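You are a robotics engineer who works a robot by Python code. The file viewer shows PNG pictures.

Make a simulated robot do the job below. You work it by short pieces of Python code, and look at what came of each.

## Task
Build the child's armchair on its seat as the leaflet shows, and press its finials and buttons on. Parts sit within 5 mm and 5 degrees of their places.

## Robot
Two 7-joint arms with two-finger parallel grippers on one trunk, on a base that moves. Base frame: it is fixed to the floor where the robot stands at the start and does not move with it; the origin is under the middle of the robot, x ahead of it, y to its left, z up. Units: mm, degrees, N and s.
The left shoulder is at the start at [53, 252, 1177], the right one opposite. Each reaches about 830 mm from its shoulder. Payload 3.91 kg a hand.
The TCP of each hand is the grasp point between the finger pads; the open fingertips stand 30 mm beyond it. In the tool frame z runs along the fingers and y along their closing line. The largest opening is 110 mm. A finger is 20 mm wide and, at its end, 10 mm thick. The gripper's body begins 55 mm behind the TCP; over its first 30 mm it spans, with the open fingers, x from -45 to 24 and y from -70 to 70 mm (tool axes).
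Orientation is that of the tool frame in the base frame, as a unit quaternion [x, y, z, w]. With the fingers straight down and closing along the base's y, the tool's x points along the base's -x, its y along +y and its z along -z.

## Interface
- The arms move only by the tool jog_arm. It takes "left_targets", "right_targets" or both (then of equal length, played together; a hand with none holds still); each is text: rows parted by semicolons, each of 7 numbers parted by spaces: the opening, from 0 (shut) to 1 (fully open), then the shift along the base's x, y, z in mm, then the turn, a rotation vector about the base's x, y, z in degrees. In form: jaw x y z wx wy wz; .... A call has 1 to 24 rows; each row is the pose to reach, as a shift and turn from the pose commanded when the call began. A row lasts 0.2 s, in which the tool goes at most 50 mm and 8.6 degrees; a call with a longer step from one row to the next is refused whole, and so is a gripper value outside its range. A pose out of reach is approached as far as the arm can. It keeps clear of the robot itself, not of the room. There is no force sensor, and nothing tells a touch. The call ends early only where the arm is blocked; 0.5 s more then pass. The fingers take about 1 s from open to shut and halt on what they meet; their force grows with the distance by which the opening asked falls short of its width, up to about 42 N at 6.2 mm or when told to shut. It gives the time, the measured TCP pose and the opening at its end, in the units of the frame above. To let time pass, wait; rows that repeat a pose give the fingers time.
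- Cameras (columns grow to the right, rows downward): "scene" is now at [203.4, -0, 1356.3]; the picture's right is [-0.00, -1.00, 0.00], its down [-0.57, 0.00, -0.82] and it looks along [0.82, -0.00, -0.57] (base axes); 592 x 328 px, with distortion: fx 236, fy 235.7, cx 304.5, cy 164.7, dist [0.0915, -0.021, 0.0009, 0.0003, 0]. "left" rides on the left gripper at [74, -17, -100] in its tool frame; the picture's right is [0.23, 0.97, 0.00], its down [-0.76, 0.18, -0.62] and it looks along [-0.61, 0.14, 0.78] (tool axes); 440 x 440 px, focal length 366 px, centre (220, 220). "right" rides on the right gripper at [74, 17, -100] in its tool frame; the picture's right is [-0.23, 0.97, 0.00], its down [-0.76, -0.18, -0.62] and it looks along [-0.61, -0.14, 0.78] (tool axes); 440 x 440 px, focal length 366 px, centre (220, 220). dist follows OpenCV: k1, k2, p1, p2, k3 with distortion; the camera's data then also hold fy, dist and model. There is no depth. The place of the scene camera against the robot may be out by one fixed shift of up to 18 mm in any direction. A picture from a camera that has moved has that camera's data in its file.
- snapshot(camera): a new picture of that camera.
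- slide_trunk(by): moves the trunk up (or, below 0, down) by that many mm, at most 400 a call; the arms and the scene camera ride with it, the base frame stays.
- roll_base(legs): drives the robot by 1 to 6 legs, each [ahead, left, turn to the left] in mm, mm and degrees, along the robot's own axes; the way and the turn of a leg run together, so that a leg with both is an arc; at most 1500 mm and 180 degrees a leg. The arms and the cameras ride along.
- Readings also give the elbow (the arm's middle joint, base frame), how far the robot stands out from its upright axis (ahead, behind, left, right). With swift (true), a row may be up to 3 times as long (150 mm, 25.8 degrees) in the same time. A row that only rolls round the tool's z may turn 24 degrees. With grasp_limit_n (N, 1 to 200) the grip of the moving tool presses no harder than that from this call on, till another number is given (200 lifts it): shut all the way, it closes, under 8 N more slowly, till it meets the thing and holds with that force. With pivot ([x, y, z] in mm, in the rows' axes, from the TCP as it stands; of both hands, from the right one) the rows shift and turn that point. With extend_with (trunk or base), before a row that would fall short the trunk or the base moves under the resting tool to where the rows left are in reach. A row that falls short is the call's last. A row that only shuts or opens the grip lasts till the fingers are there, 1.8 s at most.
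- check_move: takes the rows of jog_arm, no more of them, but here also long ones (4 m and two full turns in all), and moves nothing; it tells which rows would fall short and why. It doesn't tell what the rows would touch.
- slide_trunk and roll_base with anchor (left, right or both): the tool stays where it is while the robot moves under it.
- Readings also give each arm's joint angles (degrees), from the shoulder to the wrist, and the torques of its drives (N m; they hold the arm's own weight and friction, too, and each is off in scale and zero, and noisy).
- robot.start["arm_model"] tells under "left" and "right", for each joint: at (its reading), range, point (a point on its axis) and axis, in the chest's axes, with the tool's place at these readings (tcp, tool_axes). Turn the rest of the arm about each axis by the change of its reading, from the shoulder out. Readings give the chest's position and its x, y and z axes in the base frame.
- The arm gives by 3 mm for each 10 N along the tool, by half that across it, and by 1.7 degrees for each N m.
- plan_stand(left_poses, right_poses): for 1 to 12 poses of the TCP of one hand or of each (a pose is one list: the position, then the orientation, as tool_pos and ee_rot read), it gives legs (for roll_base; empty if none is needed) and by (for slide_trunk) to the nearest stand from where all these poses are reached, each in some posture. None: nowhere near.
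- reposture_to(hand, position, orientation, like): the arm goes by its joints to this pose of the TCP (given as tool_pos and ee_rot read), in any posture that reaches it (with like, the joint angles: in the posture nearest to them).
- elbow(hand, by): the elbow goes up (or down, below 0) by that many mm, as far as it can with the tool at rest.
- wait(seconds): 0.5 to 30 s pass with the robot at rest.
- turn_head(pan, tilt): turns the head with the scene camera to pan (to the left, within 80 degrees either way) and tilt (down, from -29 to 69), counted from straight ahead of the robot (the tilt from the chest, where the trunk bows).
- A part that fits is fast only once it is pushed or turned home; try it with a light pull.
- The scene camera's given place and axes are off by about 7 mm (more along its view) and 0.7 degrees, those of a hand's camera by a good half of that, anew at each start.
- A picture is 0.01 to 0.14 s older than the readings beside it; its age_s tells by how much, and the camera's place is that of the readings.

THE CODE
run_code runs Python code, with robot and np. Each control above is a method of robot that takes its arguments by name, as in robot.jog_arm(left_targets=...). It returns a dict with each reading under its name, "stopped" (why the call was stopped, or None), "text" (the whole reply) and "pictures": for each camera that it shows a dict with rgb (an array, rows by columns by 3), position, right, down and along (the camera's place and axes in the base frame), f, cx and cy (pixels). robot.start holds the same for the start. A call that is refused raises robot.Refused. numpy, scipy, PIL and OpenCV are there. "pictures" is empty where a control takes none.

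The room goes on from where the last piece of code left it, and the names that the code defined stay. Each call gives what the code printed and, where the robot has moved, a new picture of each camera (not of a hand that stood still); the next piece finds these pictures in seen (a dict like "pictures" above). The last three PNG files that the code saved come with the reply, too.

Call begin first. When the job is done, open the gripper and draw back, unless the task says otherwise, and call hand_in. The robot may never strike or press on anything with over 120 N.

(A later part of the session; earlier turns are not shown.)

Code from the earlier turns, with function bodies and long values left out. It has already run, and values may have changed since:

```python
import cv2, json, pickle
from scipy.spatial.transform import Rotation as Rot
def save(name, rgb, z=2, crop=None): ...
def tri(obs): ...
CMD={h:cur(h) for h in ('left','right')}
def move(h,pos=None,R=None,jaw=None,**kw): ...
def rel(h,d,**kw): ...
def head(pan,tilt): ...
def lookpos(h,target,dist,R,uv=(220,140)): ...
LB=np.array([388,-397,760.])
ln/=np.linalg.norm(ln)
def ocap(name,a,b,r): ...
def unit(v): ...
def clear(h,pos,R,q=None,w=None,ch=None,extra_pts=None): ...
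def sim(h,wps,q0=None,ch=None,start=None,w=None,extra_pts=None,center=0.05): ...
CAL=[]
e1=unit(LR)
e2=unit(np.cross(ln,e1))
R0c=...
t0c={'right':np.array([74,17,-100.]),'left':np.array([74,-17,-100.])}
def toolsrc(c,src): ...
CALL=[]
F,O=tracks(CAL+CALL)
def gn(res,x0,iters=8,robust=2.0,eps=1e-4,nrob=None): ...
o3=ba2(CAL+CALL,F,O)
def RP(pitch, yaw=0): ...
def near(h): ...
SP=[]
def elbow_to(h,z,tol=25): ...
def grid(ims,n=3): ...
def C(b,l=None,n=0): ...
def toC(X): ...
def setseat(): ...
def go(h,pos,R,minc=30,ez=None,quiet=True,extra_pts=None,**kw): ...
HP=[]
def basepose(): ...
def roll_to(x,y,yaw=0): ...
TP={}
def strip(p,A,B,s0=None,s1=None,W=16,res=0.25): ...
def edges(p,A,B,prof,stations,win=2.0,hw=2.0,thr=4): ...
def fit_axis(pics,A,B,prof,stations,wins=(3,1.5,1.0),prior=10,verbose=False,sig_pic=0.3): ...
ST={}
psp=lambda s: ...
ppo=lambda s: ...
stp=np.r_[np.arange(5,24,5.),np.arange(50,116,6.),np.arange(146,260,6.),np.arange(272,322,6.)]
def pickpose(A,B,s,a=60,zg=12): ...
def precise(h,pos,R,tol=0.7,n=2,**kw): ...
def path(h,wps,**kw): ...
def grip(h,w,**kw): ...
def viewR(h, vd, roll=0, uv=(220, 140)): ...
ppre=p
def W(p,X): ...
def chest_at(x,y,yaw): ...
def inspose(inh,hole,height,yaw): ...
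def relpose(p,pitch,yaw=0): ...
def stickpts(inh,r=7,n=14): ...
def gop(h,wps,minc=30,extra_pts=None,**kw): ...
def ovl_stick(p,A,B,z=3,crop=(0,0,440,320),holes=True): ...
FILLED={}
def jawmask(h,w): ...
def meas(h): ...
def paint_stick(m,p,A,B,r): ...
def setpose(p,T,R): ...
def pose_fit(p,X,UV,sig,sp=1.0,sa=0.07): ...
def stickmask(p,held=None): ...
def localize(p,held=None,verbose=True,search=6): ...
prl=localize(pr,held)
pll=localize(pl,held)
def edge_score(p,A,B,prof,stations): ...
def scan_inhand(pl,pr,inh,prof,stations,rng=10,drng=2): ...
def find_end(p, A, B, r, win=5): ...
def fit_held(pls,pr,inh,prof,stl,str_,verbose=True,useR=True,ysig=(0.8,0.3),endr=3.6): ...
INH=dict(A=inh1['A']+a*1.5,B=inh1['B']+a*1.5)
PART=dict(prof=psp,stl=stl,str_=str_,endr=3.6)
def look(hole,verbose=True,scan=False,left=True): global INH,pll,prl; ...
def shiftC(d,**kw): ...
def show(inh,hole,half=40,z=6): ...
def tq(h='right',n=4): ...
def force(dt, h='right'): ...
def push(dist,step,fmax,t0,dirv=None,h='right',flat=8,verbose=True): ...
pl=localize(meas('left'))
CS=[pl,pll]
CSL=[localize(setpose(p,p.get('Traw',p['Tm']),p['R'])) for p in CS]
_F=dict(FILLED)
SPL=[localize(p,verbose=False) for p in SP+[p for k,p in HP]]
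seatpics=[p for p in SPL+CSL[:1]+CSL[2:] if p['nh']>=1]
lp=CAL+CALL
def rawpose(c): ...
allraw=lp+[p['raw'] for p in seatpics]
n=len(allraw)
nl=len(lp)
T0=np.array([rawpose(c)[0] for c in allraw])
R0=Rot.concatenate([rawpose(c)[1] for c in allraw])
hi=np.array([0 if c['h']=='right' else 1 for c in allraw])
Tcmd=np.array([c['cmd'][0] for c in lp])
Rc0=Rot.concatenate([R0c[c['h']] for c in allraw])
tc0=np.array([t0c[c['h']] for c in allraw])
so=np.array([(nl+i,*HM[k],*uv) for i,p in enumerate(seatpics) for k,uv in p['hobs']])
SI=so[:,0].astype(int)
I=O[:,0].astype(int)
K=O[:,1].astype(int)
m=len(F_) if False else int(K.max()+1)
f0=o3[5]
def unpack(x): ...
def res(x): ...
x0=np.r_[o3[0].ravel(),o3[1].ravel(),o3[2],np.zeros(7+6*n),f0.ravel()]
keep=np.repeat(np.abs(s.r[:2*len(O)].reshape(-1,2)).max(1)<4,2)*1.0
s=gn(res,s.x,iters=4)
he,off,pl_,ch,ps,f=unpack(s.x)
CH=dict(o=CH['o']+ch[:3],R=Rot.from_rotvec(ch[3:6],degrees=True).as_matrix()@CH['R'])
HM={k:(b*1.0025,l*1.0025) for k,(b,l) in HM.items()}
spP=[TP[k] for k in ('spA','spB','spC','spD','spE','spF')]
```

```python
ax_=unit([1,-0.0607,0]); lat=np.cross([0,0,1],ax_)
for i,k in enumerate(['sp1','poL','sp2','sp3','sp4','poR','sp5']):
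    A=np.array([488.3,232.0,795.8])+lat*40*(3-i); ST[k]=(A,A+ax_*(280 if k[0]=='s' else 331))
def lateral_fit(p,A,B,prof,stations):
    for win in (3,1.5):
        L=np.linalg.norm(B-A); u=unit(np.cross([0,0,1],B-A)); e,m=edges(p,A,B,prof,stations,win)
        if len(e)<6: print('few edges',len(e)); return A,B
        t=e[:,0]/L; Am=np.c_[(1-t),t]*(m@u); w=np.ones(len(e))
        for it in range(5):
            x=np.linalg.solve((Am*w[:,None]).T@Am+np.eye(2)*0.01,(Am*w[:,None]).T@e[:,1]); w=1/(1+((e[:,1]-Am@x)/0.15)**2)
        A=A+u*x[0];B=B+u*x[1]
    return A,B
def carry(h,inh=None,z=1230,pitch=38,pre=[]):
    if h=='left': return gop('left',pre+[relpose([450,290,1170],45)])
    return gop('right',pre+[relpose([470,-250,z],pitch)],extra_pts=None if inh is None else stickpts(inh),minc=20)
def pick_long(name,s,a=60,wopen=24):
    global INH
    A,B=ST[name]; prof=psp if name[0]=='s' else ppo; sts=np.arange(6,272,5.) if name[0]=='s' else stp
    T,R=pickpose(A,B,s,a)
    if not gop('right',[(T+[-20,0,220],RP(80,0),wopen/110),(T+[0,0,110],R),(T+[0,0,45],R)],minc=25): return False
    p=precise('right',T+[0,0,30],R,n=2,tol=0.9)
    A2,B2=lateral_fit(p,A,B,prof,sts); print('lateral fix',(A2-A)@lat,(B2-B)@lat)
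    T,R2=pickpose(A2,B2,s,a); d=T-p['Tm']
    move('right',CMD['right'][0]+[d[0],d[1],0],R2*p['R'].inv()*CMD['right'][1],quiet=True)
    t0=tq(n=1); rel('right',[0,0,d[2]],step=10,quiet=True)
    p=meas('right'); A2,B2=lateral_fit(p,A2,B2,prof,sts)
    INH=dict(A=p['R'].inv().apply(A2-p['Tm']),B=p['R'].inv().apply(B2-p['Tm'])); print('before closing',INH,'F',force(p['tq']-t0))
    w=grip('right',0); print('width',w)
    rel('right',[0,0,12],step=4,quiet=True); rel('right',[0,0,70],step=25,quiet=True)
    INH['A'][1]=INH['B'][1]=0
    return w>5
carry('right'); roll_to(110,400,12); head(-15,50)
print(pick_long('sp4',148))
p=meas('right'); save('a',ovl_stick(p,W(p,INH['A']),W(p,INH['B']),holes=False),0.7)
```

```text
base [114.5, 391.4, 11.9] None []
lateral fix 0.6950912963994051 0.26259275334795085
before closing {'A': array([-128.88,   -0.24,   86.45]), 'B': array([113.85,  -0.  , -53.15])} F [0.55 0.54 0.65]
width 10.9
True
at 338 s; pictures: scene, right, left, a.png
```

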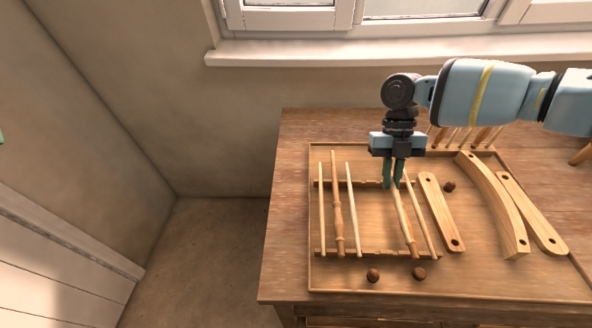

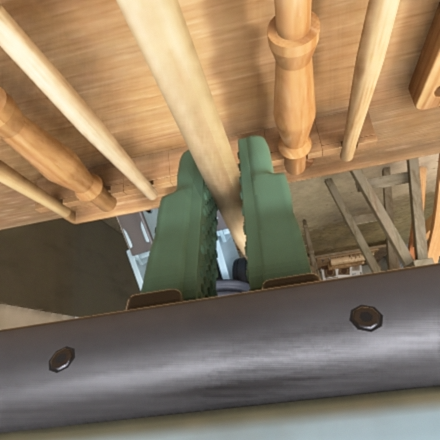

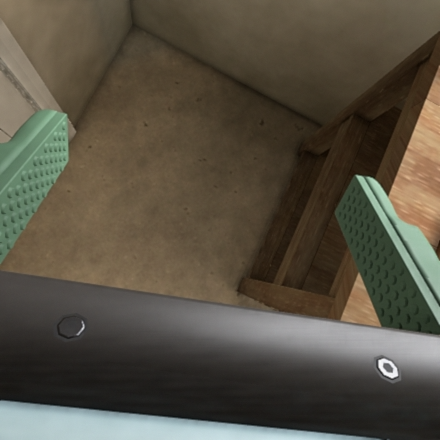

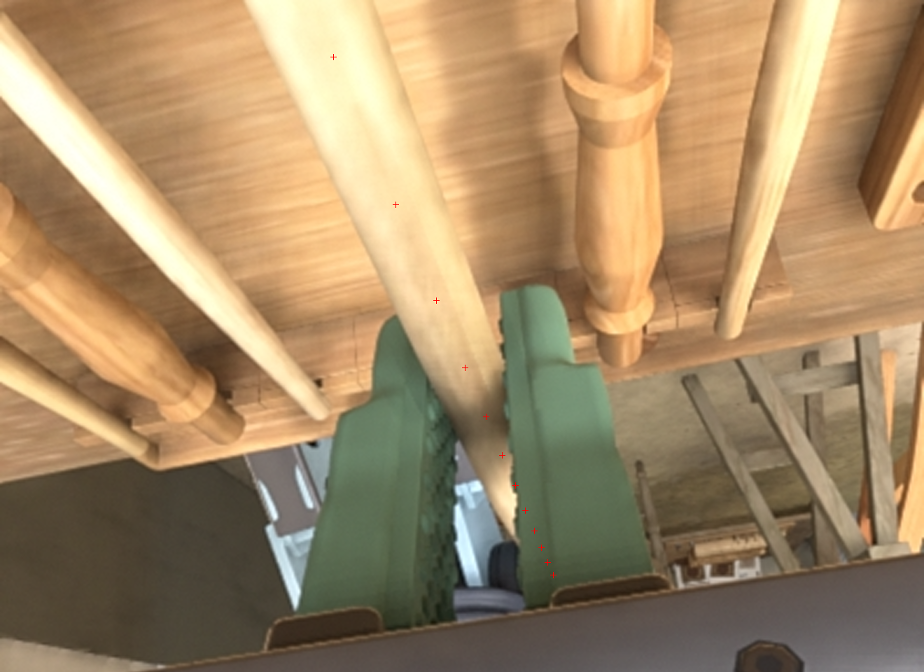

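```python
def left_view(tg,azs=(-65,-55,-75,-45),ds=(410,450),rolls=(-75,-50,-100),el=-0.45,minc=35):
    best=None
    for az in azs:
        for d in ds:
            for ro in rolls:
                R=viewR('left',[np.cos(np.radians(az)),np.sin(np.radians(az)),el],ro); T=lookpos('left',tg,d,R)
                if min(clear('left',T,R).values())<minc: continue
                w=[(T+[-50,110,60],R),(T,R)]; o=sim('left',w)
                if o['err']<1 and min(o['near'].values())>=minc and o['margin']>=4:
                    print('left view',az,d,ro,o['margin'],o['near']); return path('left',w,quiet=True)
    print('no left view'); return False
def to_chair(y=-370,x=108,yaw=12,z=1230,pitch=32):
    ok=carry('right',INH,z=z,pitch=pitch,pre=[(CMD['right'][0]+[-20,0,110],CMD['right'][1]),(np.r_[CMD['right'][0][:2]+[-40,0],1090],RP(80,basepose()[2]))])
    if ok: roll_to(x,y,yaw); head(-25,35)
    return ok
def hover(hole,yaw,h=45,minc=12):
    T,R=inspose(INH,hole,h,yaw); back=-CH['R'][:,0]
    elbow_to('right',1230)
    return gop('right',[(T+back*70+[0,0,30],R),(T,R)],extra_pts=stickpts(INH),minc=minc)
def align(hole,yaw,scan=True):
    global INH
    inh,f,tilt,e=look(hole,scan=scan); INH=inh
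    T,R=inspose(INH,hole,14,yaw)
    move('right',CMD['right'][0]+T-prl['Tm'],R*prl['R'].inv()*CMD['right'][1],quiet=True,step=15)
    for it in range(4):
        inh,f,tilt,e=look(hole,False); INH=inh
        if it>0 and np.linalg.norm(f[:2])<0.5: break
        shiftC([-f[0],-f[1],4-f[2]],step=8)
    return f
print(to_chair())
print(hover('S4',15), near('right'))
print(left_view(C('S4',40)))
f=align('S4',15); save('a',show(INH,'S4'),1.3)
```

```text
base [101.4, -373.2, 12.1] None []
True
True {'S3': 21, 'leaf': 128, 'wall': 128}
left view -65 410 -75 9 {'seat': 68, 'leaf': 124, 'S3': 203, 'rack': 215}
True
right ['BL'] shift [ 0.84  0.41  0.44  0.01 -0.02 -0.01] res 0.01
left ['S1', 'S2', 'S4', 'S5', 'BR', 'L2', 'L1', 'R2'] shift [ 0.19 -0.01  0.53  0.04  0.04  0.01] res 0.29
scan [38.8  0.2  2. ]
n [15 12] mad 0.04 A [-129.53   -0.36   85.33] Gy 0.2 ang 60.1 sd [0.49 0.38] ends [[-0.0, 24.5]]
foot [-0.54  0.71 45.16] tilt [-0.04 -0.42] pose-cmd(chair) [0.55 0.11 0.13] tq [17.21 -2.82  9.98  0.12 -0.14  0.87]
foot [ 1.14 -0.04 14.08] tilt [-0.11  0.1 ] pose-cmd(chair) [ 0.11 -0.27  0.19] tq [17.08 -2.03 10.27  0.44 -0.15  0.8 ]
foot [ 0.79 -0.3   3.98] tilt [-0.12  0.13] pose-cmd(chair) [ 0.88 -0.43  0.19] tq [17.35 -2.42 10.39  0.14 -0.17  0.77]
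foot [-0.25 -0.48  4.33] tilt [-0.11  0.16] pose-cmd(chair) [ 0.8  -0.77  0.52] tq [17.16 -1.85 10.34  0.25 -0.17  0.77]
foot [-0.51  0.69  4.2 ] tilt [-0.17  0.19] pose-cmd(chair) [ 0.08 -0.03  0.71] tq [17.08 -1.23 10.31  0.24 -0.18  0.77]
at 364 s; pictures: scene, right, left, a.png
```

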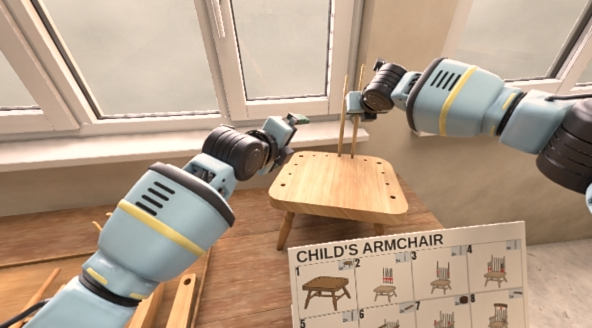

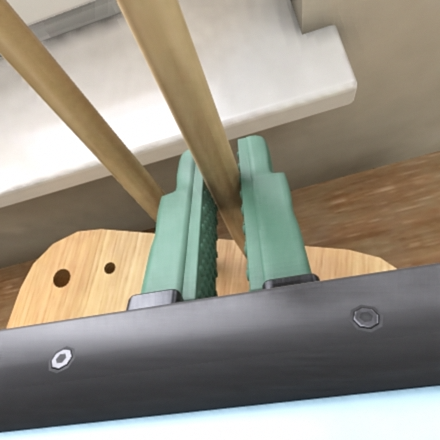

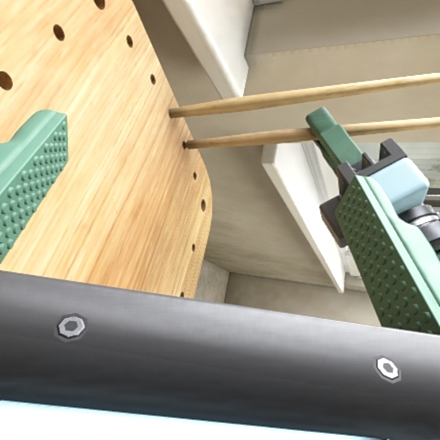

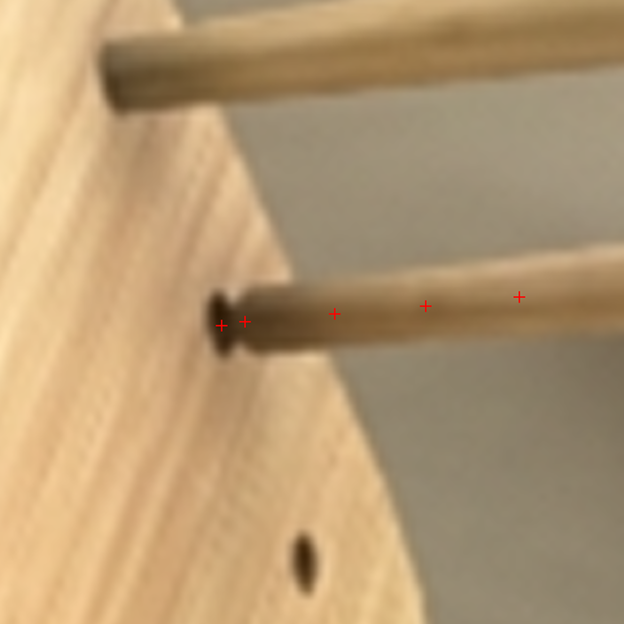

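```python
def seat_stick(hole,f,depth=25,fbot=5,wopen=24,top=255,r=6.5):
    t0=tq(n=3)
    shiftC([0,0,-(f[2]-2)],step=5)
    d,F=push(8,2,2.2,t0,verbose=False); print('entry',d,F)
    if d<8 or F[2]>2.2:
        shiftC([0,0,d+2]); return False
    d,F=push(depth-6-4,4,4,t0,verbose=False); print('mid',d,F)
    d,F=push(14,1.5,fbot,t0,verbose=False); print('bottom',d,F)
    inh,f2,tilt,e=look(hole,False)
    if f2[2]>-depth+1.5: print('NOT DEEP'); return False
    shiftC([0,0,2.0])
    return True
def release(hole,wopen=24,top=255,r=6.5,back=45,up=8):
    grip('right',wopen); R=CMD['right'][1]
    rel('right',R.apply([0,0,-back])+[0,0,up],step=12,quiet=True)
    FILLED[hole]=(top,r); ocap(hole,C(hole,0),C(hole,top)+CH['R'][:,0]*top*0.02,r+1.5)
    rel('right',-CH['R'][:,0]*60+[0,0,40],quiet=True)
ok=seat_stick('S4',f); save('a',show(INH,'S4'),1.0)
if ok: release('S4')
```

```text
entry 8 [1.42 0.81 0.13]
mid 15 [1.33 0.91 0.49]
bottom 7.5 [1.12 0.93 6.38]
foot [  0.33  -0.06 -25.47] tilt [-0.37  0.22] pose-cmd(chair) [-0.28 -0.06  3.94] tq [12.6  -1.59  7.67  0.96  0.46  0.07]
at 385 s; pictures: scene, right, a.png
```

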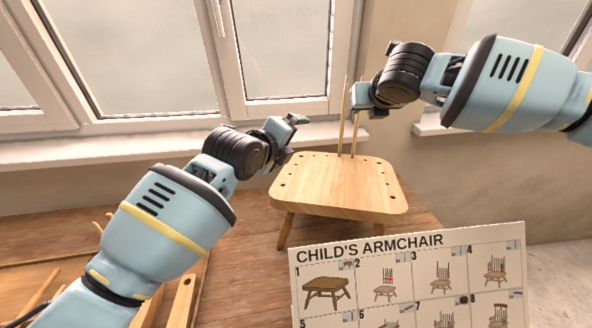

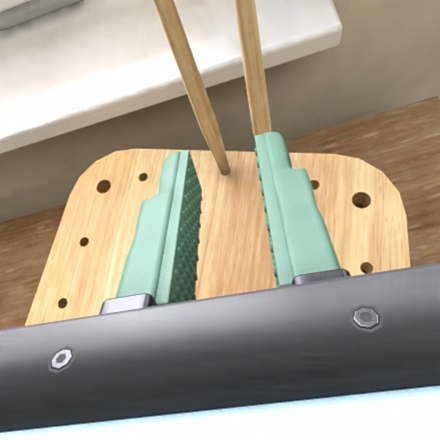

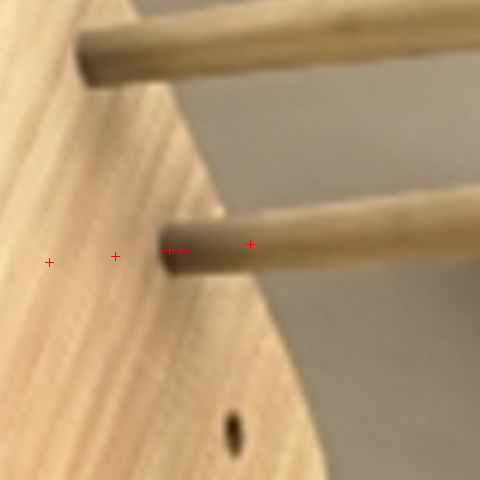

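```python
def to_tray(y=400,x=108,yaw=12):
    ok=gop('left',[(CMD['left'][0]+[-50,110,60],CMD['left'][1]),relpose([450,290,1170],45)]) if np.linalg.norm(CMD['left'][0]-relpose([450,290,1170],45)[0])>40 else True
    ok=ok and carry('right')
    if ok: roll_to(x,y,yaw); head(-15,50)
    return ok
def align(hole,yaw,scan=True,tol=0.6):
    global INH
    inh,f,tilt,e=look(hole,scan=scan); INH=inh
    T,R=inspose(INH,hole,14,yaw)
    move('right',CMD['right'][0]+T-prl['Tm'],R*prl['R'].inv()*CMD['right'][1],quiet=True,step=15)
    for it in range(5):
        inh,f,tilt,e=look(hole,False); INH=inh
        if it==4 or (it>0 and np.linalg.norm(f[:2])<tol): break
        k=1 if it==0 else 0.7
        shiftC([-k*f[0],-k*f[1],4-f[2]],step=8)
    return f
def do_long(part,hole,yaw,ychair,s=148,top=255,r=6.5,wopen=24):
    if not to_tray(): return 'to_tray'
    if not pick_long(part,s,wopen=wopen): return 'pick'
    if not to_chair(ychair): return 'to_chair'
    if not hover(hole,yaw): return 'hover'
    if not left_view(C(hole,40)): return 'left'
    f=align(hole,yaw); im=show(INH,hole)
    ok=seat_stick(hole,f); save('a',np.hstack([im,show(INH,hole)]),0.8)
    if not ok: return 'seat'
    release(hole,wopen,top,r); return 'ok'
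print(do_long('sp5','S5',15,-400))
```

```text
base [111.4, 404.8, 11.7] None []
lateral fix 0.8017363755374145 -0.01884123113725912
before closing {'A': array([-127.77,    0.7 ,   85.23]), 'B': array([115.76,  -0.31, -52.96])} F [-0.01  0.53  0.04]
width 11.1
base [106.9, -399.2, 11.7] None []
left view -65 410 -75 9 {'seat': 68, 'leaf': 100, 'S3': 198, 'S4': 208}
right ['BL', 'S1'] shift [-0.4   0.04  0.56  0.02  0.    0.02] res 0.05
left ['S2', 'S5', 'BR', 'R2', 'R1'] shift [ 0.    0.49 -0.1   0.03  0.05 -0.02] res 0.1
scan [39.   0.8  2. ]
n [29 12] mad 0.04 A [-127.97   -0.47   84.87] Gy 0.1 ang 60.34 sd [0.46 0.36] ends [[-1.0, 17.2]]
foot [ 0.09  0.38 46.33] tilt [-0.15 -0.15] pose-cmd(chair) [0.26 0.26 1.3 ] tq [16.34 -2.59 10.88  0.48 -0.19  0.74]
foot [-0.28 -0.55 12.93] tilt [-0.03 -0.05] pose-cmd(chair) [-0.39 -0.52  0.21] tq [16.41 -1.98 10.78  0.2  -0.17  0.71]
foot [ 0.01 -0.4   5.11] tilt [-0.05 -0.01] pose-cmd(chair) [-0.52 -0.85  1.32] tq [15.92 -2.42 10.85  0.34 -0.18  0.66]
entry 8 [ 0.98  0.68 -0.09]
mid 15 [0.42 0.62 0.23]
bottom 7.5 [1.88 1.51 5.39]
foot [  0.17   0.18 -25.08] tilt [-0.36 -0.18] pose-cmd(chair) [-1.15 -0.79  4.67] tq [12.39 -1.02  8.17  1.05  0.36  0.02]
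ok
at 454 s; pictures: scene, right, left, a.png
```

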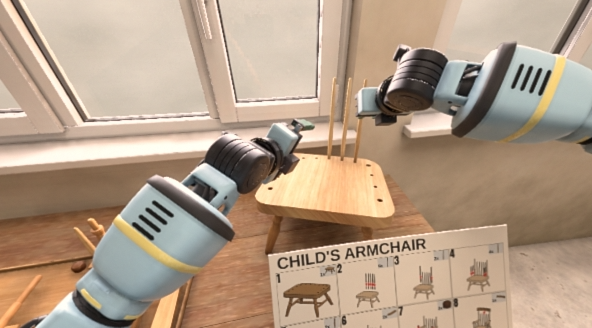

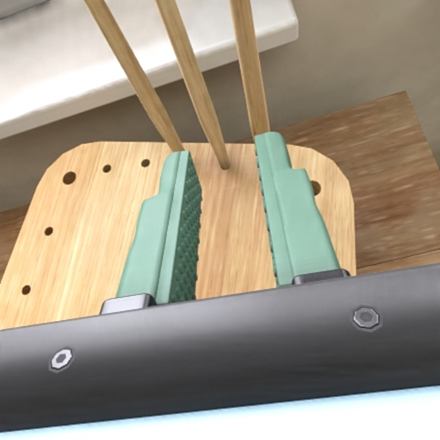

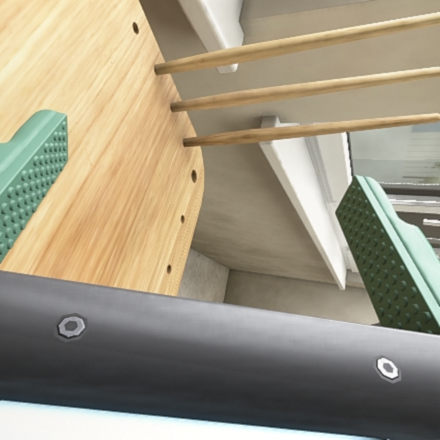

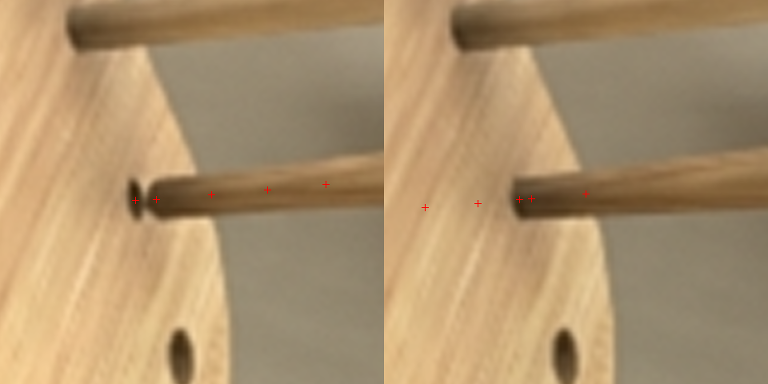

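```python
print(do_long('sp2','S2',12,-330))
```

```text
base [108.3, 401.6, 11.5] None []
lateral fix 1.3382461329678983 1.0002661433494127
before closing {'A': array([-127.25,    0.  ,   85.66]), 'B': array([115.46,   0.99, -53.96])} F [0.54 0.39 0.76]
width 11.4
base [104.1, -329.8, 11.0] None []
left view -65 410 -75 10 {'seat': 85, 'rack': 180, 'leaf': 182, 'sill': 216}
right no holes
left ['BL', 'S1', 'S2', 'BR', 'L2', 'L1', 'AL', 'R2'] shift [ 0.53 -0.37  0.78  0.14  0.12  0.02] res 0.19
scan [41.7  0.2  0. ]
n [28 13] mad 0.03 A [-127.33   -0.31   85.51] Gy 0.01 ang 60.24 sd [0.43 0.37] ends [[-0.3, 13.4]]
foot [-0.85  1.78 47.54] tilt [-0.09 -0.12] pose-cmd(chair) [-1.32  1.43  2.49] tq [19.51 -1.09  8.59  0.99 -0.13  0.87]
foot [ 0.1  -1.5  12.93] tilt [ 0.19 -0.05] pose-cmd(chair) [-0.88 -0.32  1.49] tq [19.47 -0.09  8.82  0.78 -0.14  0.83]
foot [0.07 1.27 4.28] tilt [-0.15 -0.37] pose-cmd(chair) [-0.04  0.78  1.74] tq [19.13  0.16  8.7   1.07 -0.2   0.85]
foot [-0.01 -0.93  3.56] tilt [ 0.37 -0.08] pose-cmd(chair) [ 0.21 -0.23  1.32] tq [19.06 -0.58  8.83  0.98 -0.17  0.8 ]
foot [-0.29  0.23  4.51] tilt [ 0.35 -0.08] pose-cmd(chair) [-0.36  0.18  1.83] tq [19.32 -0.12  8.85  1.13 -0.16  0.84]
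entry 8 [ 0.39 -0.39  0.07]
mid 15 [0.62 0.18 0.28]
bottom 9.0 [2.1  1.45 7.13]
foot [  0.65  -0.38 -26.17] tilt [-0.19 -0.02] pose-cmd(chair) [-1.41 -0.54  5.57] tq [13.81 -0.39  6.35  1.37  0.52 -0.21]
ok
at 527 s; pictures: scene, right, left, a.png
```

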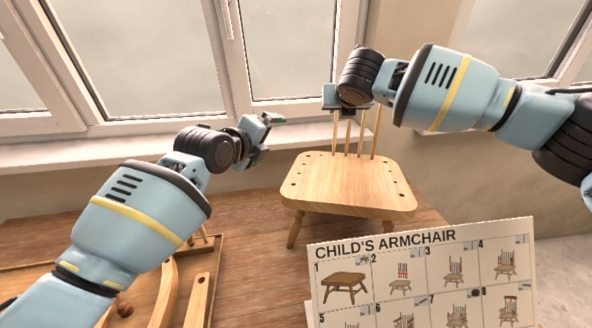

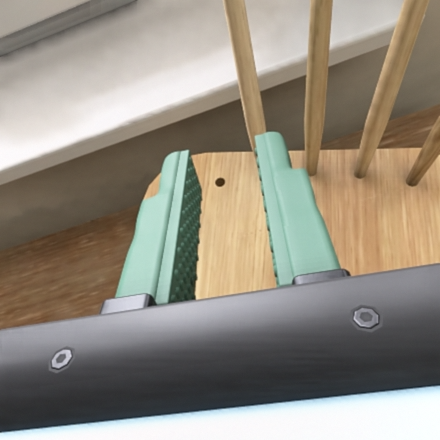

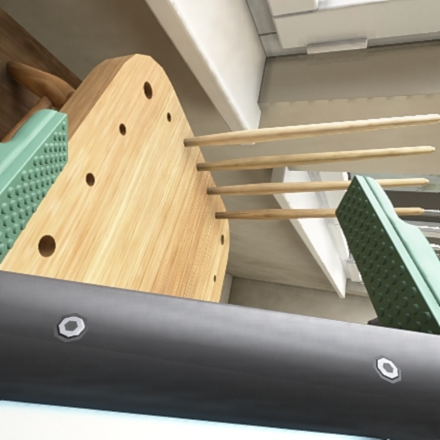

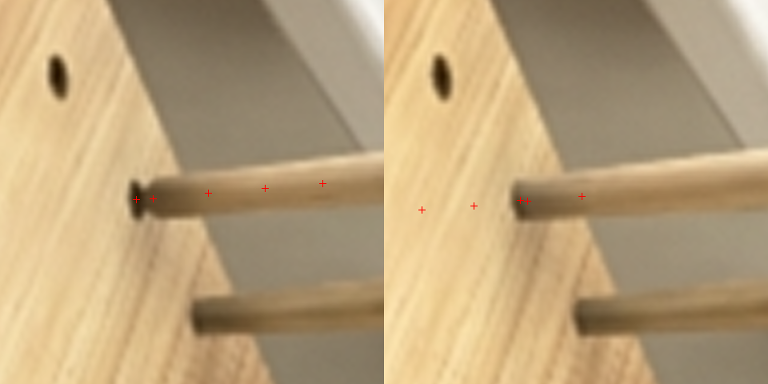

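```python
OFL=[]
def look(hole,verbose=True,scan=False,free=True):
    global INH,prl,pll
    pr=meas('right'); held=(W(pr,INH['A']),W(pr,INH['B']))
    prl=localize(pr,held,verbose); pll=localize(meas('left'),held,verbose)
    if free:
        OFL.append(prl['Tm']-CMD['right'][0])
        if prl['nh']==0: prl=setpose(prl,0.75*(CMD['right'][0]+np.mean(OFL,0))+0.25*prl['Tm'],prl['R'])
    inh=INH
    if scan: inh,b=scan_inhand(pll,prl,INH,PART['prof'],PART['stl']); print('scan',np.round(b,1))
    inh,e=fit_held([pll],prl,inh,PART['prof'],PART['stl'],PART['str_'],verbose=verbose,endr=PART['endr'])
    A,B=toC(W(prl,inh['A'])),toC(W(prl,inh['B'])); f=A-[*HM[hole],0]; tilt=np.degrees(unit(B-A)[:2])
    print('foot',f,'tilt',tilt,'pose-cmd',(prl['Tm']-CMD['right'][0])@CH['R'],'holes',prl['nh'],pll['nh'])
    return inh,f,tilt,e
_align=align
def align(hole,yaw,**kw):
    OFL.clear(); return _align(hole,yaw,**kw)
def seat_stick(hole,f,depth=25,fbot=5,fent=2.2):
    t0=tq(n=3)
    shiftC([0,0,-(f[2]-2)],step=5)
    d,F=push(8,2,fent,t0,verbose=False); print('entry',d,F)
    if d<8 or F[2]>fent:
        shiftC([0,0,d+2]); return False
    d,F=push(depth-6-4,4,4,t0,verbose=False); print('mid',d,F)
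    d,F=push(14,1.5,fbot,t0,verbose=False); print('bottom',d,F)
    inh,f2,tilt,e=look(hole,False,free=False)
    if f2[2]>-depth+2: print('NOT DEEP'); return False
    shiftC([0,0,2.0])
    return True
def do_long(part,hole,yaw,ychair,s=148,top=255,r=6.5,wopen=24,hd=12,ytray=400):
    if not to_tray(ytray,yaw=hd): return 'to_tray'
    if not pick_long(part,s,wopen=wopen): return 'pick'
    if not to_chair(ychair,yaw=hd): return 'to_chair'
    if not hover(hole,yaw): return 'hover'
    if not left_view(C(hole,40)): return 'left'
    f=align(hole,yaw); im=show(INH,hole)
    ok=seat_stick(hole,f); save('a',np.hstack([im,show(INH,hole)]),0.8)
    if not ok: return 'seat'
    release(hole,wopen,top,r); return 'ok'
print(do_long('sp1','S1',12,-320,hd=18,ytray=400))
```

```text
base [110.5, 399.1, 17.9] None []
lateral fix 0.6777162539456444 0.39138863613153957
before closing {'A': array([-127.33,    0.08,   87.09]), 'B': array([114.45,  -1.18, -54.11])} F [0.43 0.18 0.19]
width 11.2
base [105.3, -313.8, 17.6] None []
left view -65 410 -75 4 {'seat': 114, 'rack': 160, 'leaf': 206, 'sill': 210}
right no holes
left ['BL', 'S1', 'BR', 'L2', 'L1', 'AL', 'R2'] shift [ 0.64 -0.15  1.03  0.05  0.09  0.02] res 0.2
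scan [44.1  0.5  2. ]
n [27 13] mad 0.06 A [-127.81   -0.32   86.26] Gy -0.13 ang 60.23 sd [0.41 0.36] ends [[0.2, 25.7]]
foot [-3.61  0.59 45.52] tilt [0.55 0.08] pose-cmd [-2.53  0.58  0.52] holes 0 7
foot [ 0.65  0.79 13.75] tilt [-0.07 -0.18] pose-cmd [-1.34  1.14  0.27] holes 0 7
foot [0.68 0.1  3.39] tilt [-0.61 -0.52] pose-cmd [-1.41  0.64 -0.34] holes 0 6
foot [0.75 0.09 3.62] tilt [-0.65 -0.52] pose-cmd [-1.18  0.64 -0.73] holes 0 6
foot [ 0.14 -0.59  3.96] tilt [-0.44 -0.38] pose-cmd [-1.34  0.13 -0.77] holes 0 6
foot [ 0.03 -0.42  3.87] tilt [-0.49 -0.42] pose-cmd [-1.32 -0.15 -0.89] holes 0 6
entry 8 [0.91 0.89 0.12]
mid 15 [ 1.1   1.17 -0.16]
bottom 9.0 [1.7  1.41 6.24]
foot [ -0.06   0.3  -26.44] tilt [-0.84 -0.45] pose-cmd [-1.24  0.92  2.6 ] holes 0 6
ok
at 603 s; pictures: scene, right, left, a.png
```

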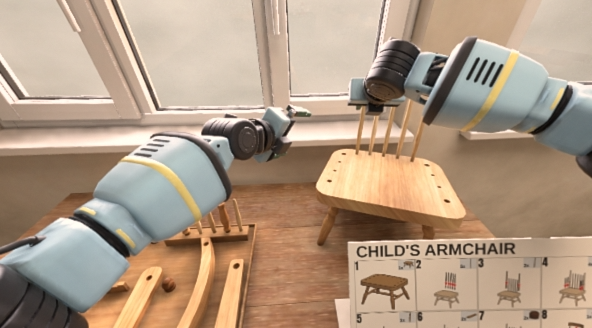

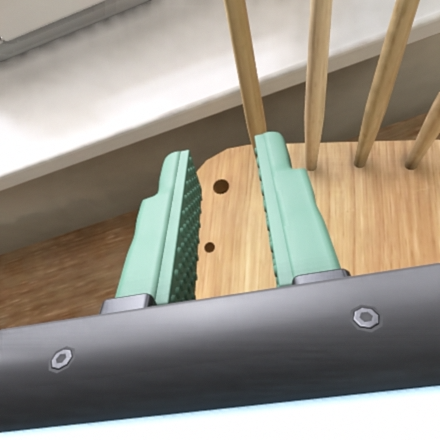

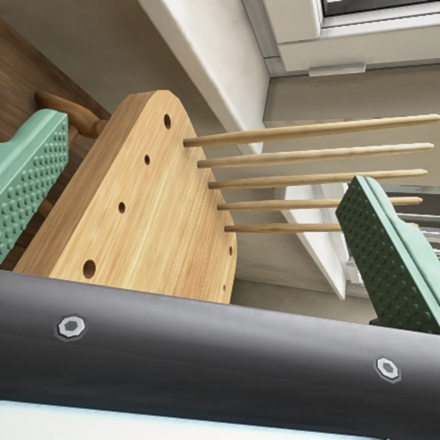

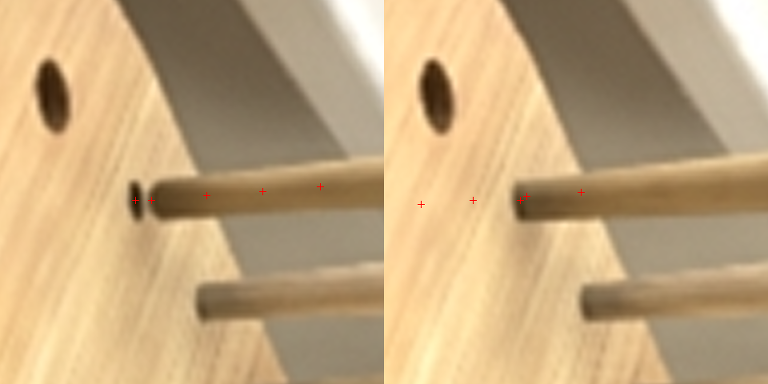

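```python
def stickmask(p,held=None):
    m=p['mask'].copy()
    for k,(L,r) in FILLED.items(): paint_stick(m,p,C(k,0),C(k,L),r)
    if held is not None: paint_stick(m,p,*held,PART.get('r',7))
    return m
def stickpts(inh,r=None,n=24):
    r=PART.get('r',7) if r is None else r
    return np.c_[inh['A']+(inh['B']-inh['A'])*np.linspace(0,1,n)[:,None],np.full(n,r)]
ppo=lambda s: np.interp(s,[0,27,35,43,75,121,133,138,138.1,265,265.1,326,331],[7.55,7.55,11.5,8.5,12.4,8.6,11.5,11.5,7.6,7.6,6.1,6.1,3.5])
PART=dict(prof=ppo,stl=np.r_[np.arange(4,25,3.),np.arange(50,118,4.)],str_=np.arange(188,238,3.),endr=6.3,r=12)
print(do_long('poL','BL',12,-300,s=160,top=306,r=12,wopen=27,hd=18,ytray=400))
```

```text
base [110.7, 400.9, 17.9] None []
lateral fix 0.7221119982591068 0.968851204506682
before closing {'A': array([-138.5 ,   -2.44,   91.03]), 'B': array([149.03,   1.8 , -72.95])} F [-0.19  0.27 -0.56]
width 14.5
base [111.8, -302.3, 17.5] None []
left view -65 410 -75 10 {'rack': 144, 'seat': 148, 'sill': 209, 'leaf': 241}
right no holes
left ['BL', 'BR', 'L2', 'L1', 'R2'] shift [ 0.62 -0.84  0.57  0.09  0.02  0.04] res 0.19
scan [44.9 -1.  -2. ]
n [22 12] mad 0.04 A [-138.68    0.6    90.68] Gy -0.15 ang 60.55 sd [0.45 0.39] ends [[0.4, 41.2]]
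foot [-0.55 -1.27 45.21] tilt [0.22 0.43] pose-cmd [-0.18 -0.3   0.2 ] holes 0 5
foot [-1.33  0.71 14.65] tilt [ 0.48 -0.05] pose-cmd [-0.34  0.21  0.9 ] holes 0 4
foot [0.08 0.2  3.8 ] tilt [ 0.27 -0.2 ] pose-cmd [-0.3  0.2  0.7] holes 0 4
entry 8 [-0.61  0.19  0.16]
mid 15 [-0.57  0.38  0.01]
bottom 7.5 [0.7  1.29 6.66]
foot [  0.95  -0.06 -24.92] tilt [-0.69 -0.42] pose-cmd [-1.52 -0.43  4.14] holes 0 4
ok
at 670 s; pictures: scene, right, left, a.png
```

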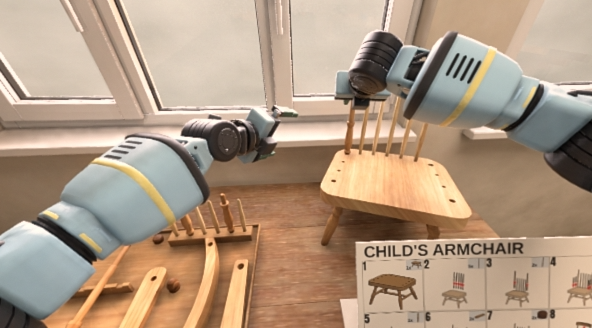

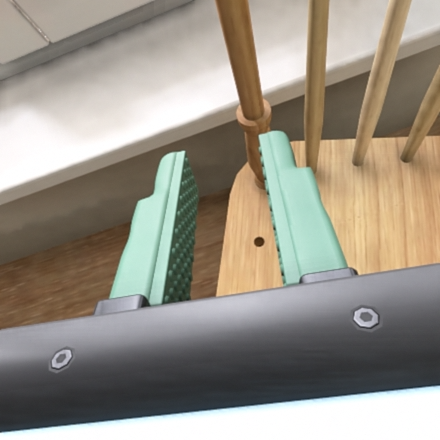

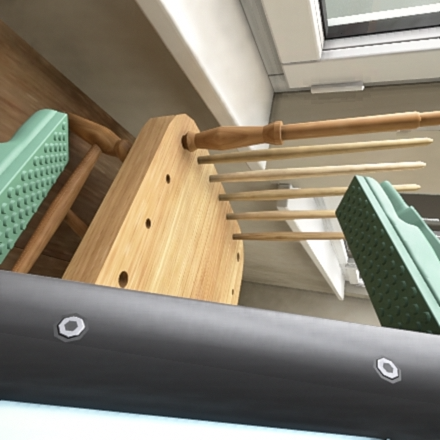

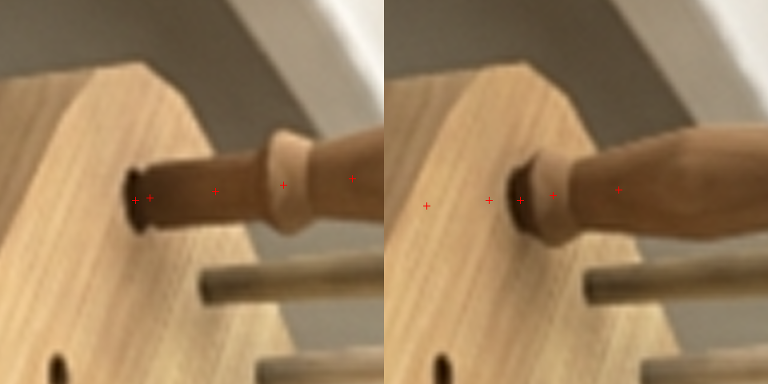

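```python
print(do_long('poR','BR',12,-440,s=160,top=306,r=12,wopen=27,hd=10,ytray=400))
```

```text
base [107.2, 399.5, 10.5] None []
lateral fix 2.3116293093795197 0.19075112679885975
before closing {'A': array([-137.15,   -3.59,   92.28]), 'B': array([148.58,   1.97, -74.78])} F [0.28 0.07 0.13]
width 14.4
base [104.8, -444.1, 10.2] None []
left view -65 410 -75 10 {'seat': 68, 'leaf': 85, 'BL': 200, 'S3': 206}
right no holes
left ['BR', 'R2', 'R1'] shift [ 0.68 -0.36 -1.09  0.01  0.01 -0.01] res 0.06
scan [42. -1. -2.]
n [20 12] mad 0.06 A [-137.03    1.19   92.47] Gy -0.34 ang 60.31 sd [0.46 0.39] ends [[-0.6, 42.6]]
foot [-0.01 -1.52 46.48] tilt [0.4  0.58] pose-cmd [-0.73 -0.72  1.45] holes 0 3
foot [ 1.19  0.47 13.99] tilt [-0.44 -0.36] pose-cmd [ 0.11 -0.92  1.45] holes 0 2
foot [-0.13  0.38  4.1 ] tilt [-0.47 -0.38] pose-cmd [ 0.23 -0.52  1.55] holes 0 2
entry 8 [0.34 0.47 0.08]
mid 15 [0.5  0.82 0.27]
bottom 7.5 [2.72 1.77 6.19]
foot [  0.38   0.07 -25.13] tilt [-0.85 -0.51] pose-cmd [-0.17 -1.12  4.85] holes 0 2
ok
at 738 s; pictures: scene, right, left, a.png
```

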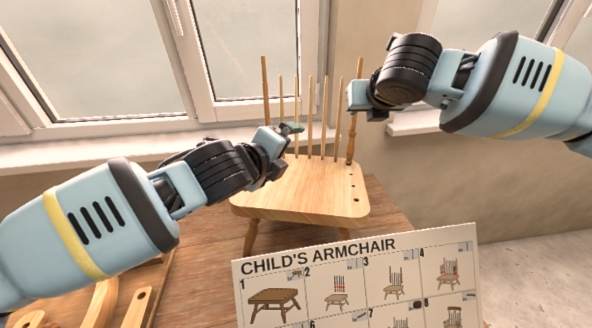

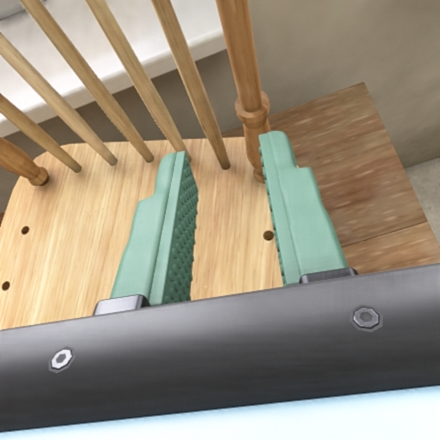

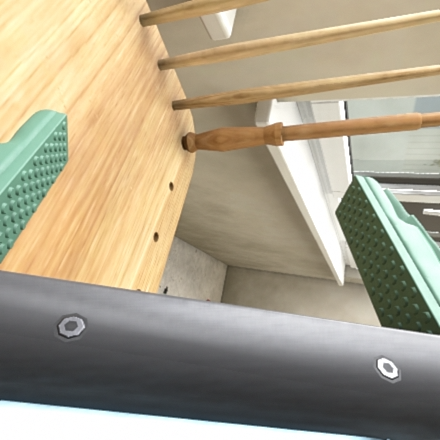

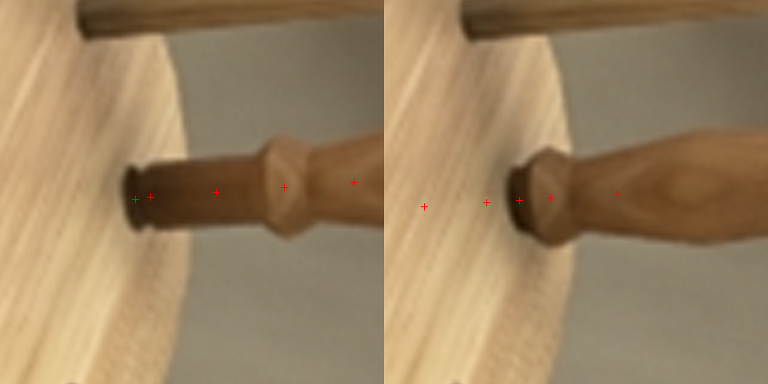

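```python
to_tray(120,yaw=5)
grip('right',110)
RK={}
for nm,tg,d,pit,yaw in [('A',(815,-100,845),340,8,0),('B',(815,-100,845),340,15,32),('C',(815,-90,845),340,15,-35),('D',(815,-100,845),330,40,-5)]:
    R=RP(pit,yaw)
    if go('right',lookpos('right',tg,d,R,uv=(230,140)),R,minc=28): RK[nm]=meas('right')
save('a',grid([RK[k]['rgb'][:300] for k in RK],2),2); print(list(RK))
```

```text
base [106.8, 122.6, 5.5] None []
REFUSED [664.   6. 970.] {'err': 8.9, 'margin': 0, 'q': array([  71.,   20.,  -71.,  105.,  -26., -115.,  -96.]), 'near': {'leaf': 75, 'rack': 92, 'crest': 111, 'seat': 130}}
['A', 'B', 'D']
at 761 s; pictures: scene, right, left, a.png
```

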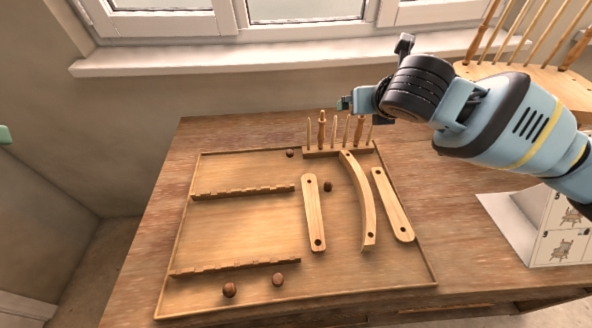

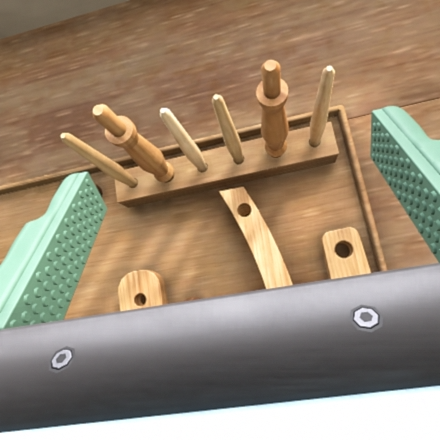

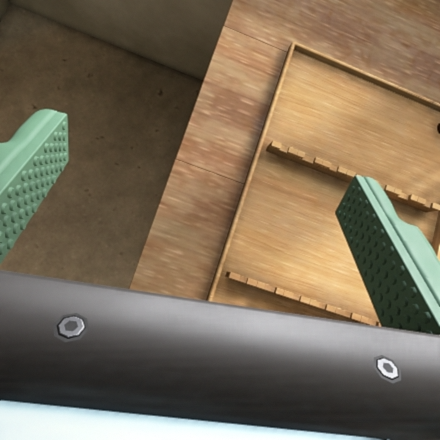

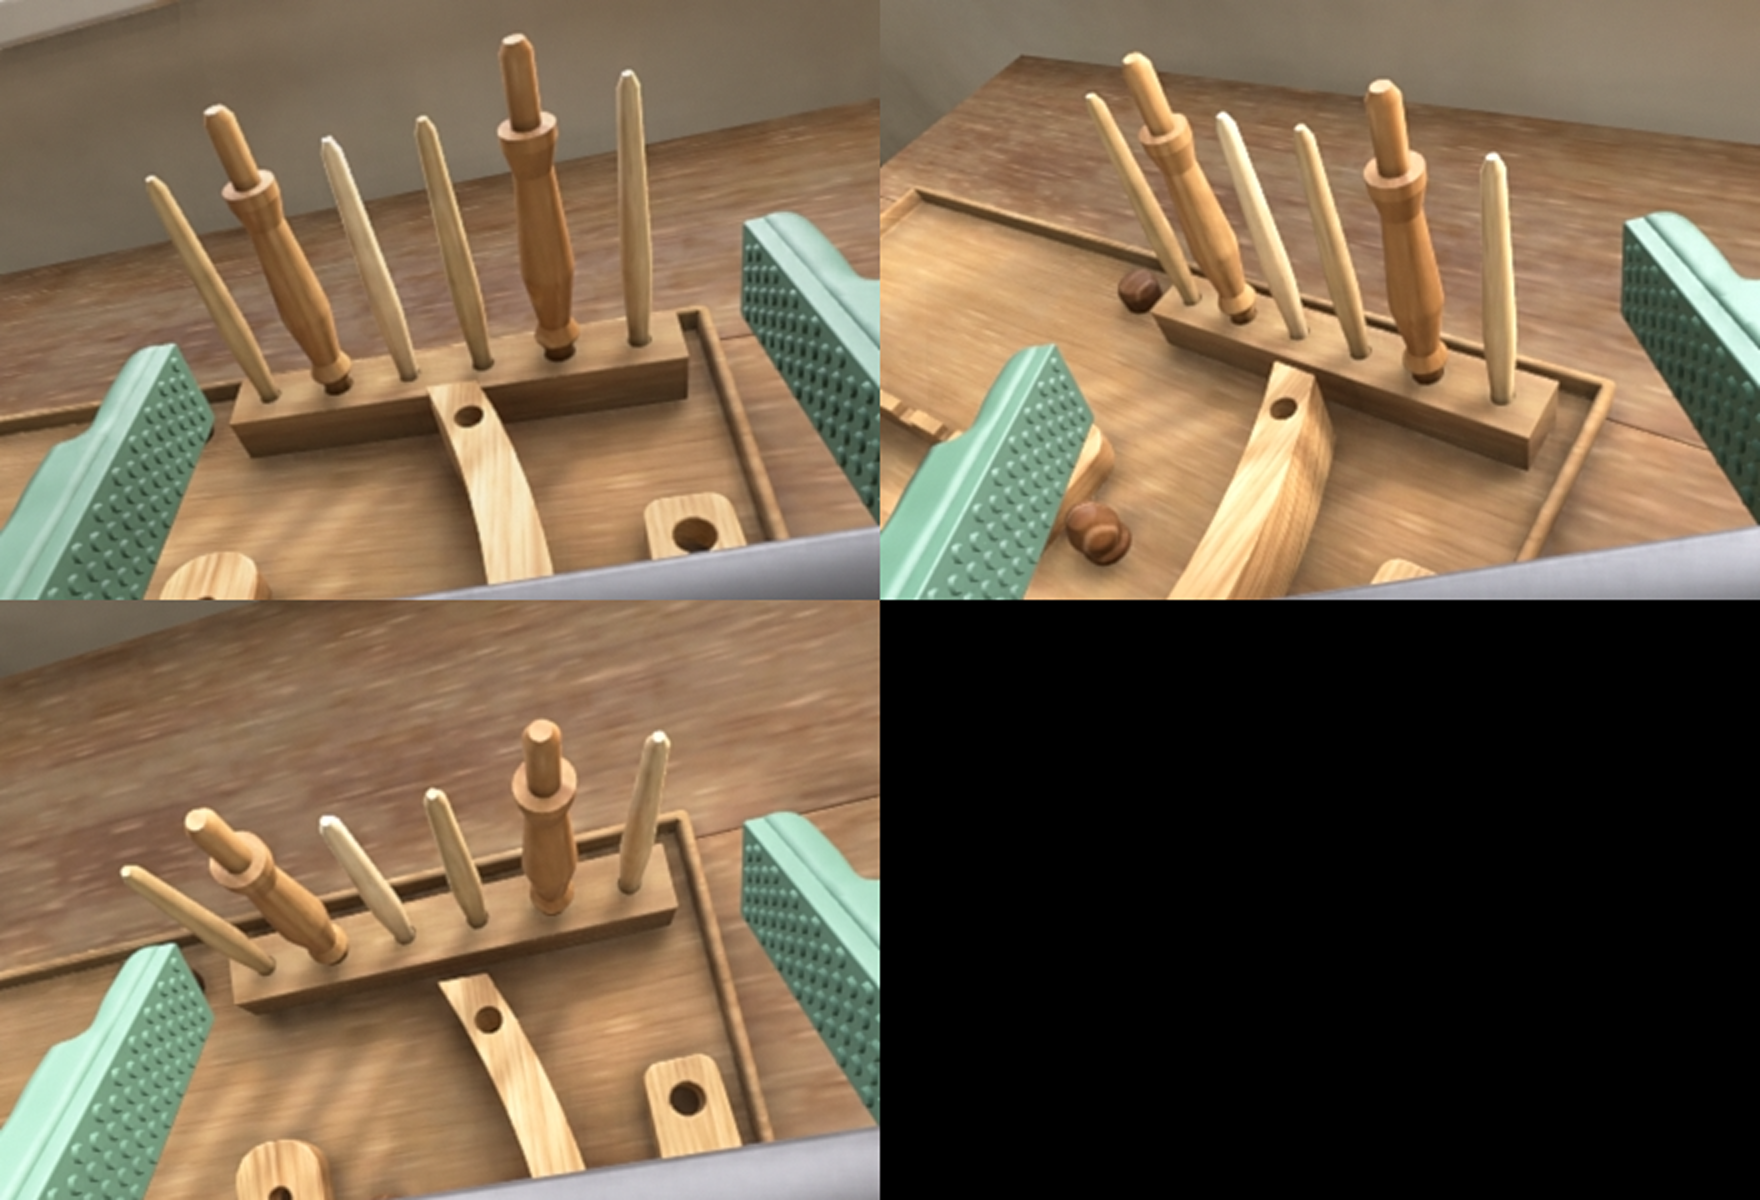

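```python
def MK(name,x,y,D=RK,names=('A','B','D'),z=2,n=2,hh=300):
    i=names.index(name); return (D[name],(x+0.5)/z-0.5-440*(i%n),(y+0.5)/z-0.5-hh*(i//n))
tops={'k1':[(150,179),(1091,96),(126,873)],'aL':[(216,109),(1133,58),(197,819)],'k2':[(327,140),(1223,116),(327,821)],'k3':[(422,119),(1301,127),(433,794)],'aR':[(513,39),(1382,86),(540,733)],'k4':[(628,73),(1493,157),(658,738)]}
bots={'k1':[(270,395),(1192,298),(266,966)],'k2':[(409,373),(1298,332),(405,935)],'k3':[(483,363),(1360,351),(477,917)],'k4':[(639,339),(1502,396),(630,884)]}
RT={}
for k,v in tops.items():
    RT[k]=tri([MK(nm,*xy) for nm,xy in zip('ABD',v)]); print(k,RT[k], tri([MK(nm,*xy) for nm,xy in zip('ABD',bots[k])]) if k in bots else '')
print('rack bottom',tri([MK('A',687,398),MK('B',1527,468)]),'rack top',tri([MK('A',688,354),MK('B',1530,438),MK('D',678,908)]))
print('crest hole',tri([MK('A',468,415),MK('B',1283,408),MK('D',489,1019)]),'arm hole',tri([MK('A',694,534),MK('D',687,1098)]))
ims=[strip(p,np.r_[RT[k][0][:2],750],RT[k][0],s0=0,s1=180,W=16)[0] for k in ('k3','aR') for p in (RK['A'],RK['B'],TP['rackA'])]
im=np.clip(np.vstack(ims),0,255).astype(np.uint8).copy()
for s in range(0,180,10): cv2.line(im,(int(s*4),0),(int(s*4),im.shape[0]),(0,0,255) if s%50 else (255,0,0),1)
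save('a',im,1.5)
```

```text
k1 (array([820.04,  16.19, 918.93]), [0.5, 0.4, 0.9]) (array([820.23,  15.93, 794.64]), [0.3, 0.1, 0.4])
aL (array([817.92, -22.52, 939.26]), [0.9, 0.5, 1.0]) 
k2 (array([815.66, -59.99, 918.72]), [0.5, 0.3, 0.6]) (array([814.78, -60.  , 795.28]), [0.6, 0.5, 0.6])
k3 (array([813.26, -97.94, 918.88]), [0.5, 0.2, 0.7]) (array([813.77, -97.63, 793.49]), [0.7, 0.4, 0.6])
aR (array([ 810.74, -135.74,  938.85]), [0.9, 0.9, 1.7]) 
k4 (array([ 808.38, -173.85,  918.75]), [1.2, 0.5, 1.6]) (array([ 808.13, -174.04,  793.94]), [0.5, 0.4, 0.5])
rack bottom (array([ 790.09, -192.29,  767.53]), [0.4, 0.5]) rack top (array([ 790.04, -192.66,  794.23]), [1.1, 1.2, 1.3])
crest hole (array([755.74, -91.58, 816.21]), [0.5, 0.7, 0.4]) arm hole (array([ 701.23, -171.5 ,  783.48]), [0.8, 0.7])
at 761 s; pictures: a.png
```

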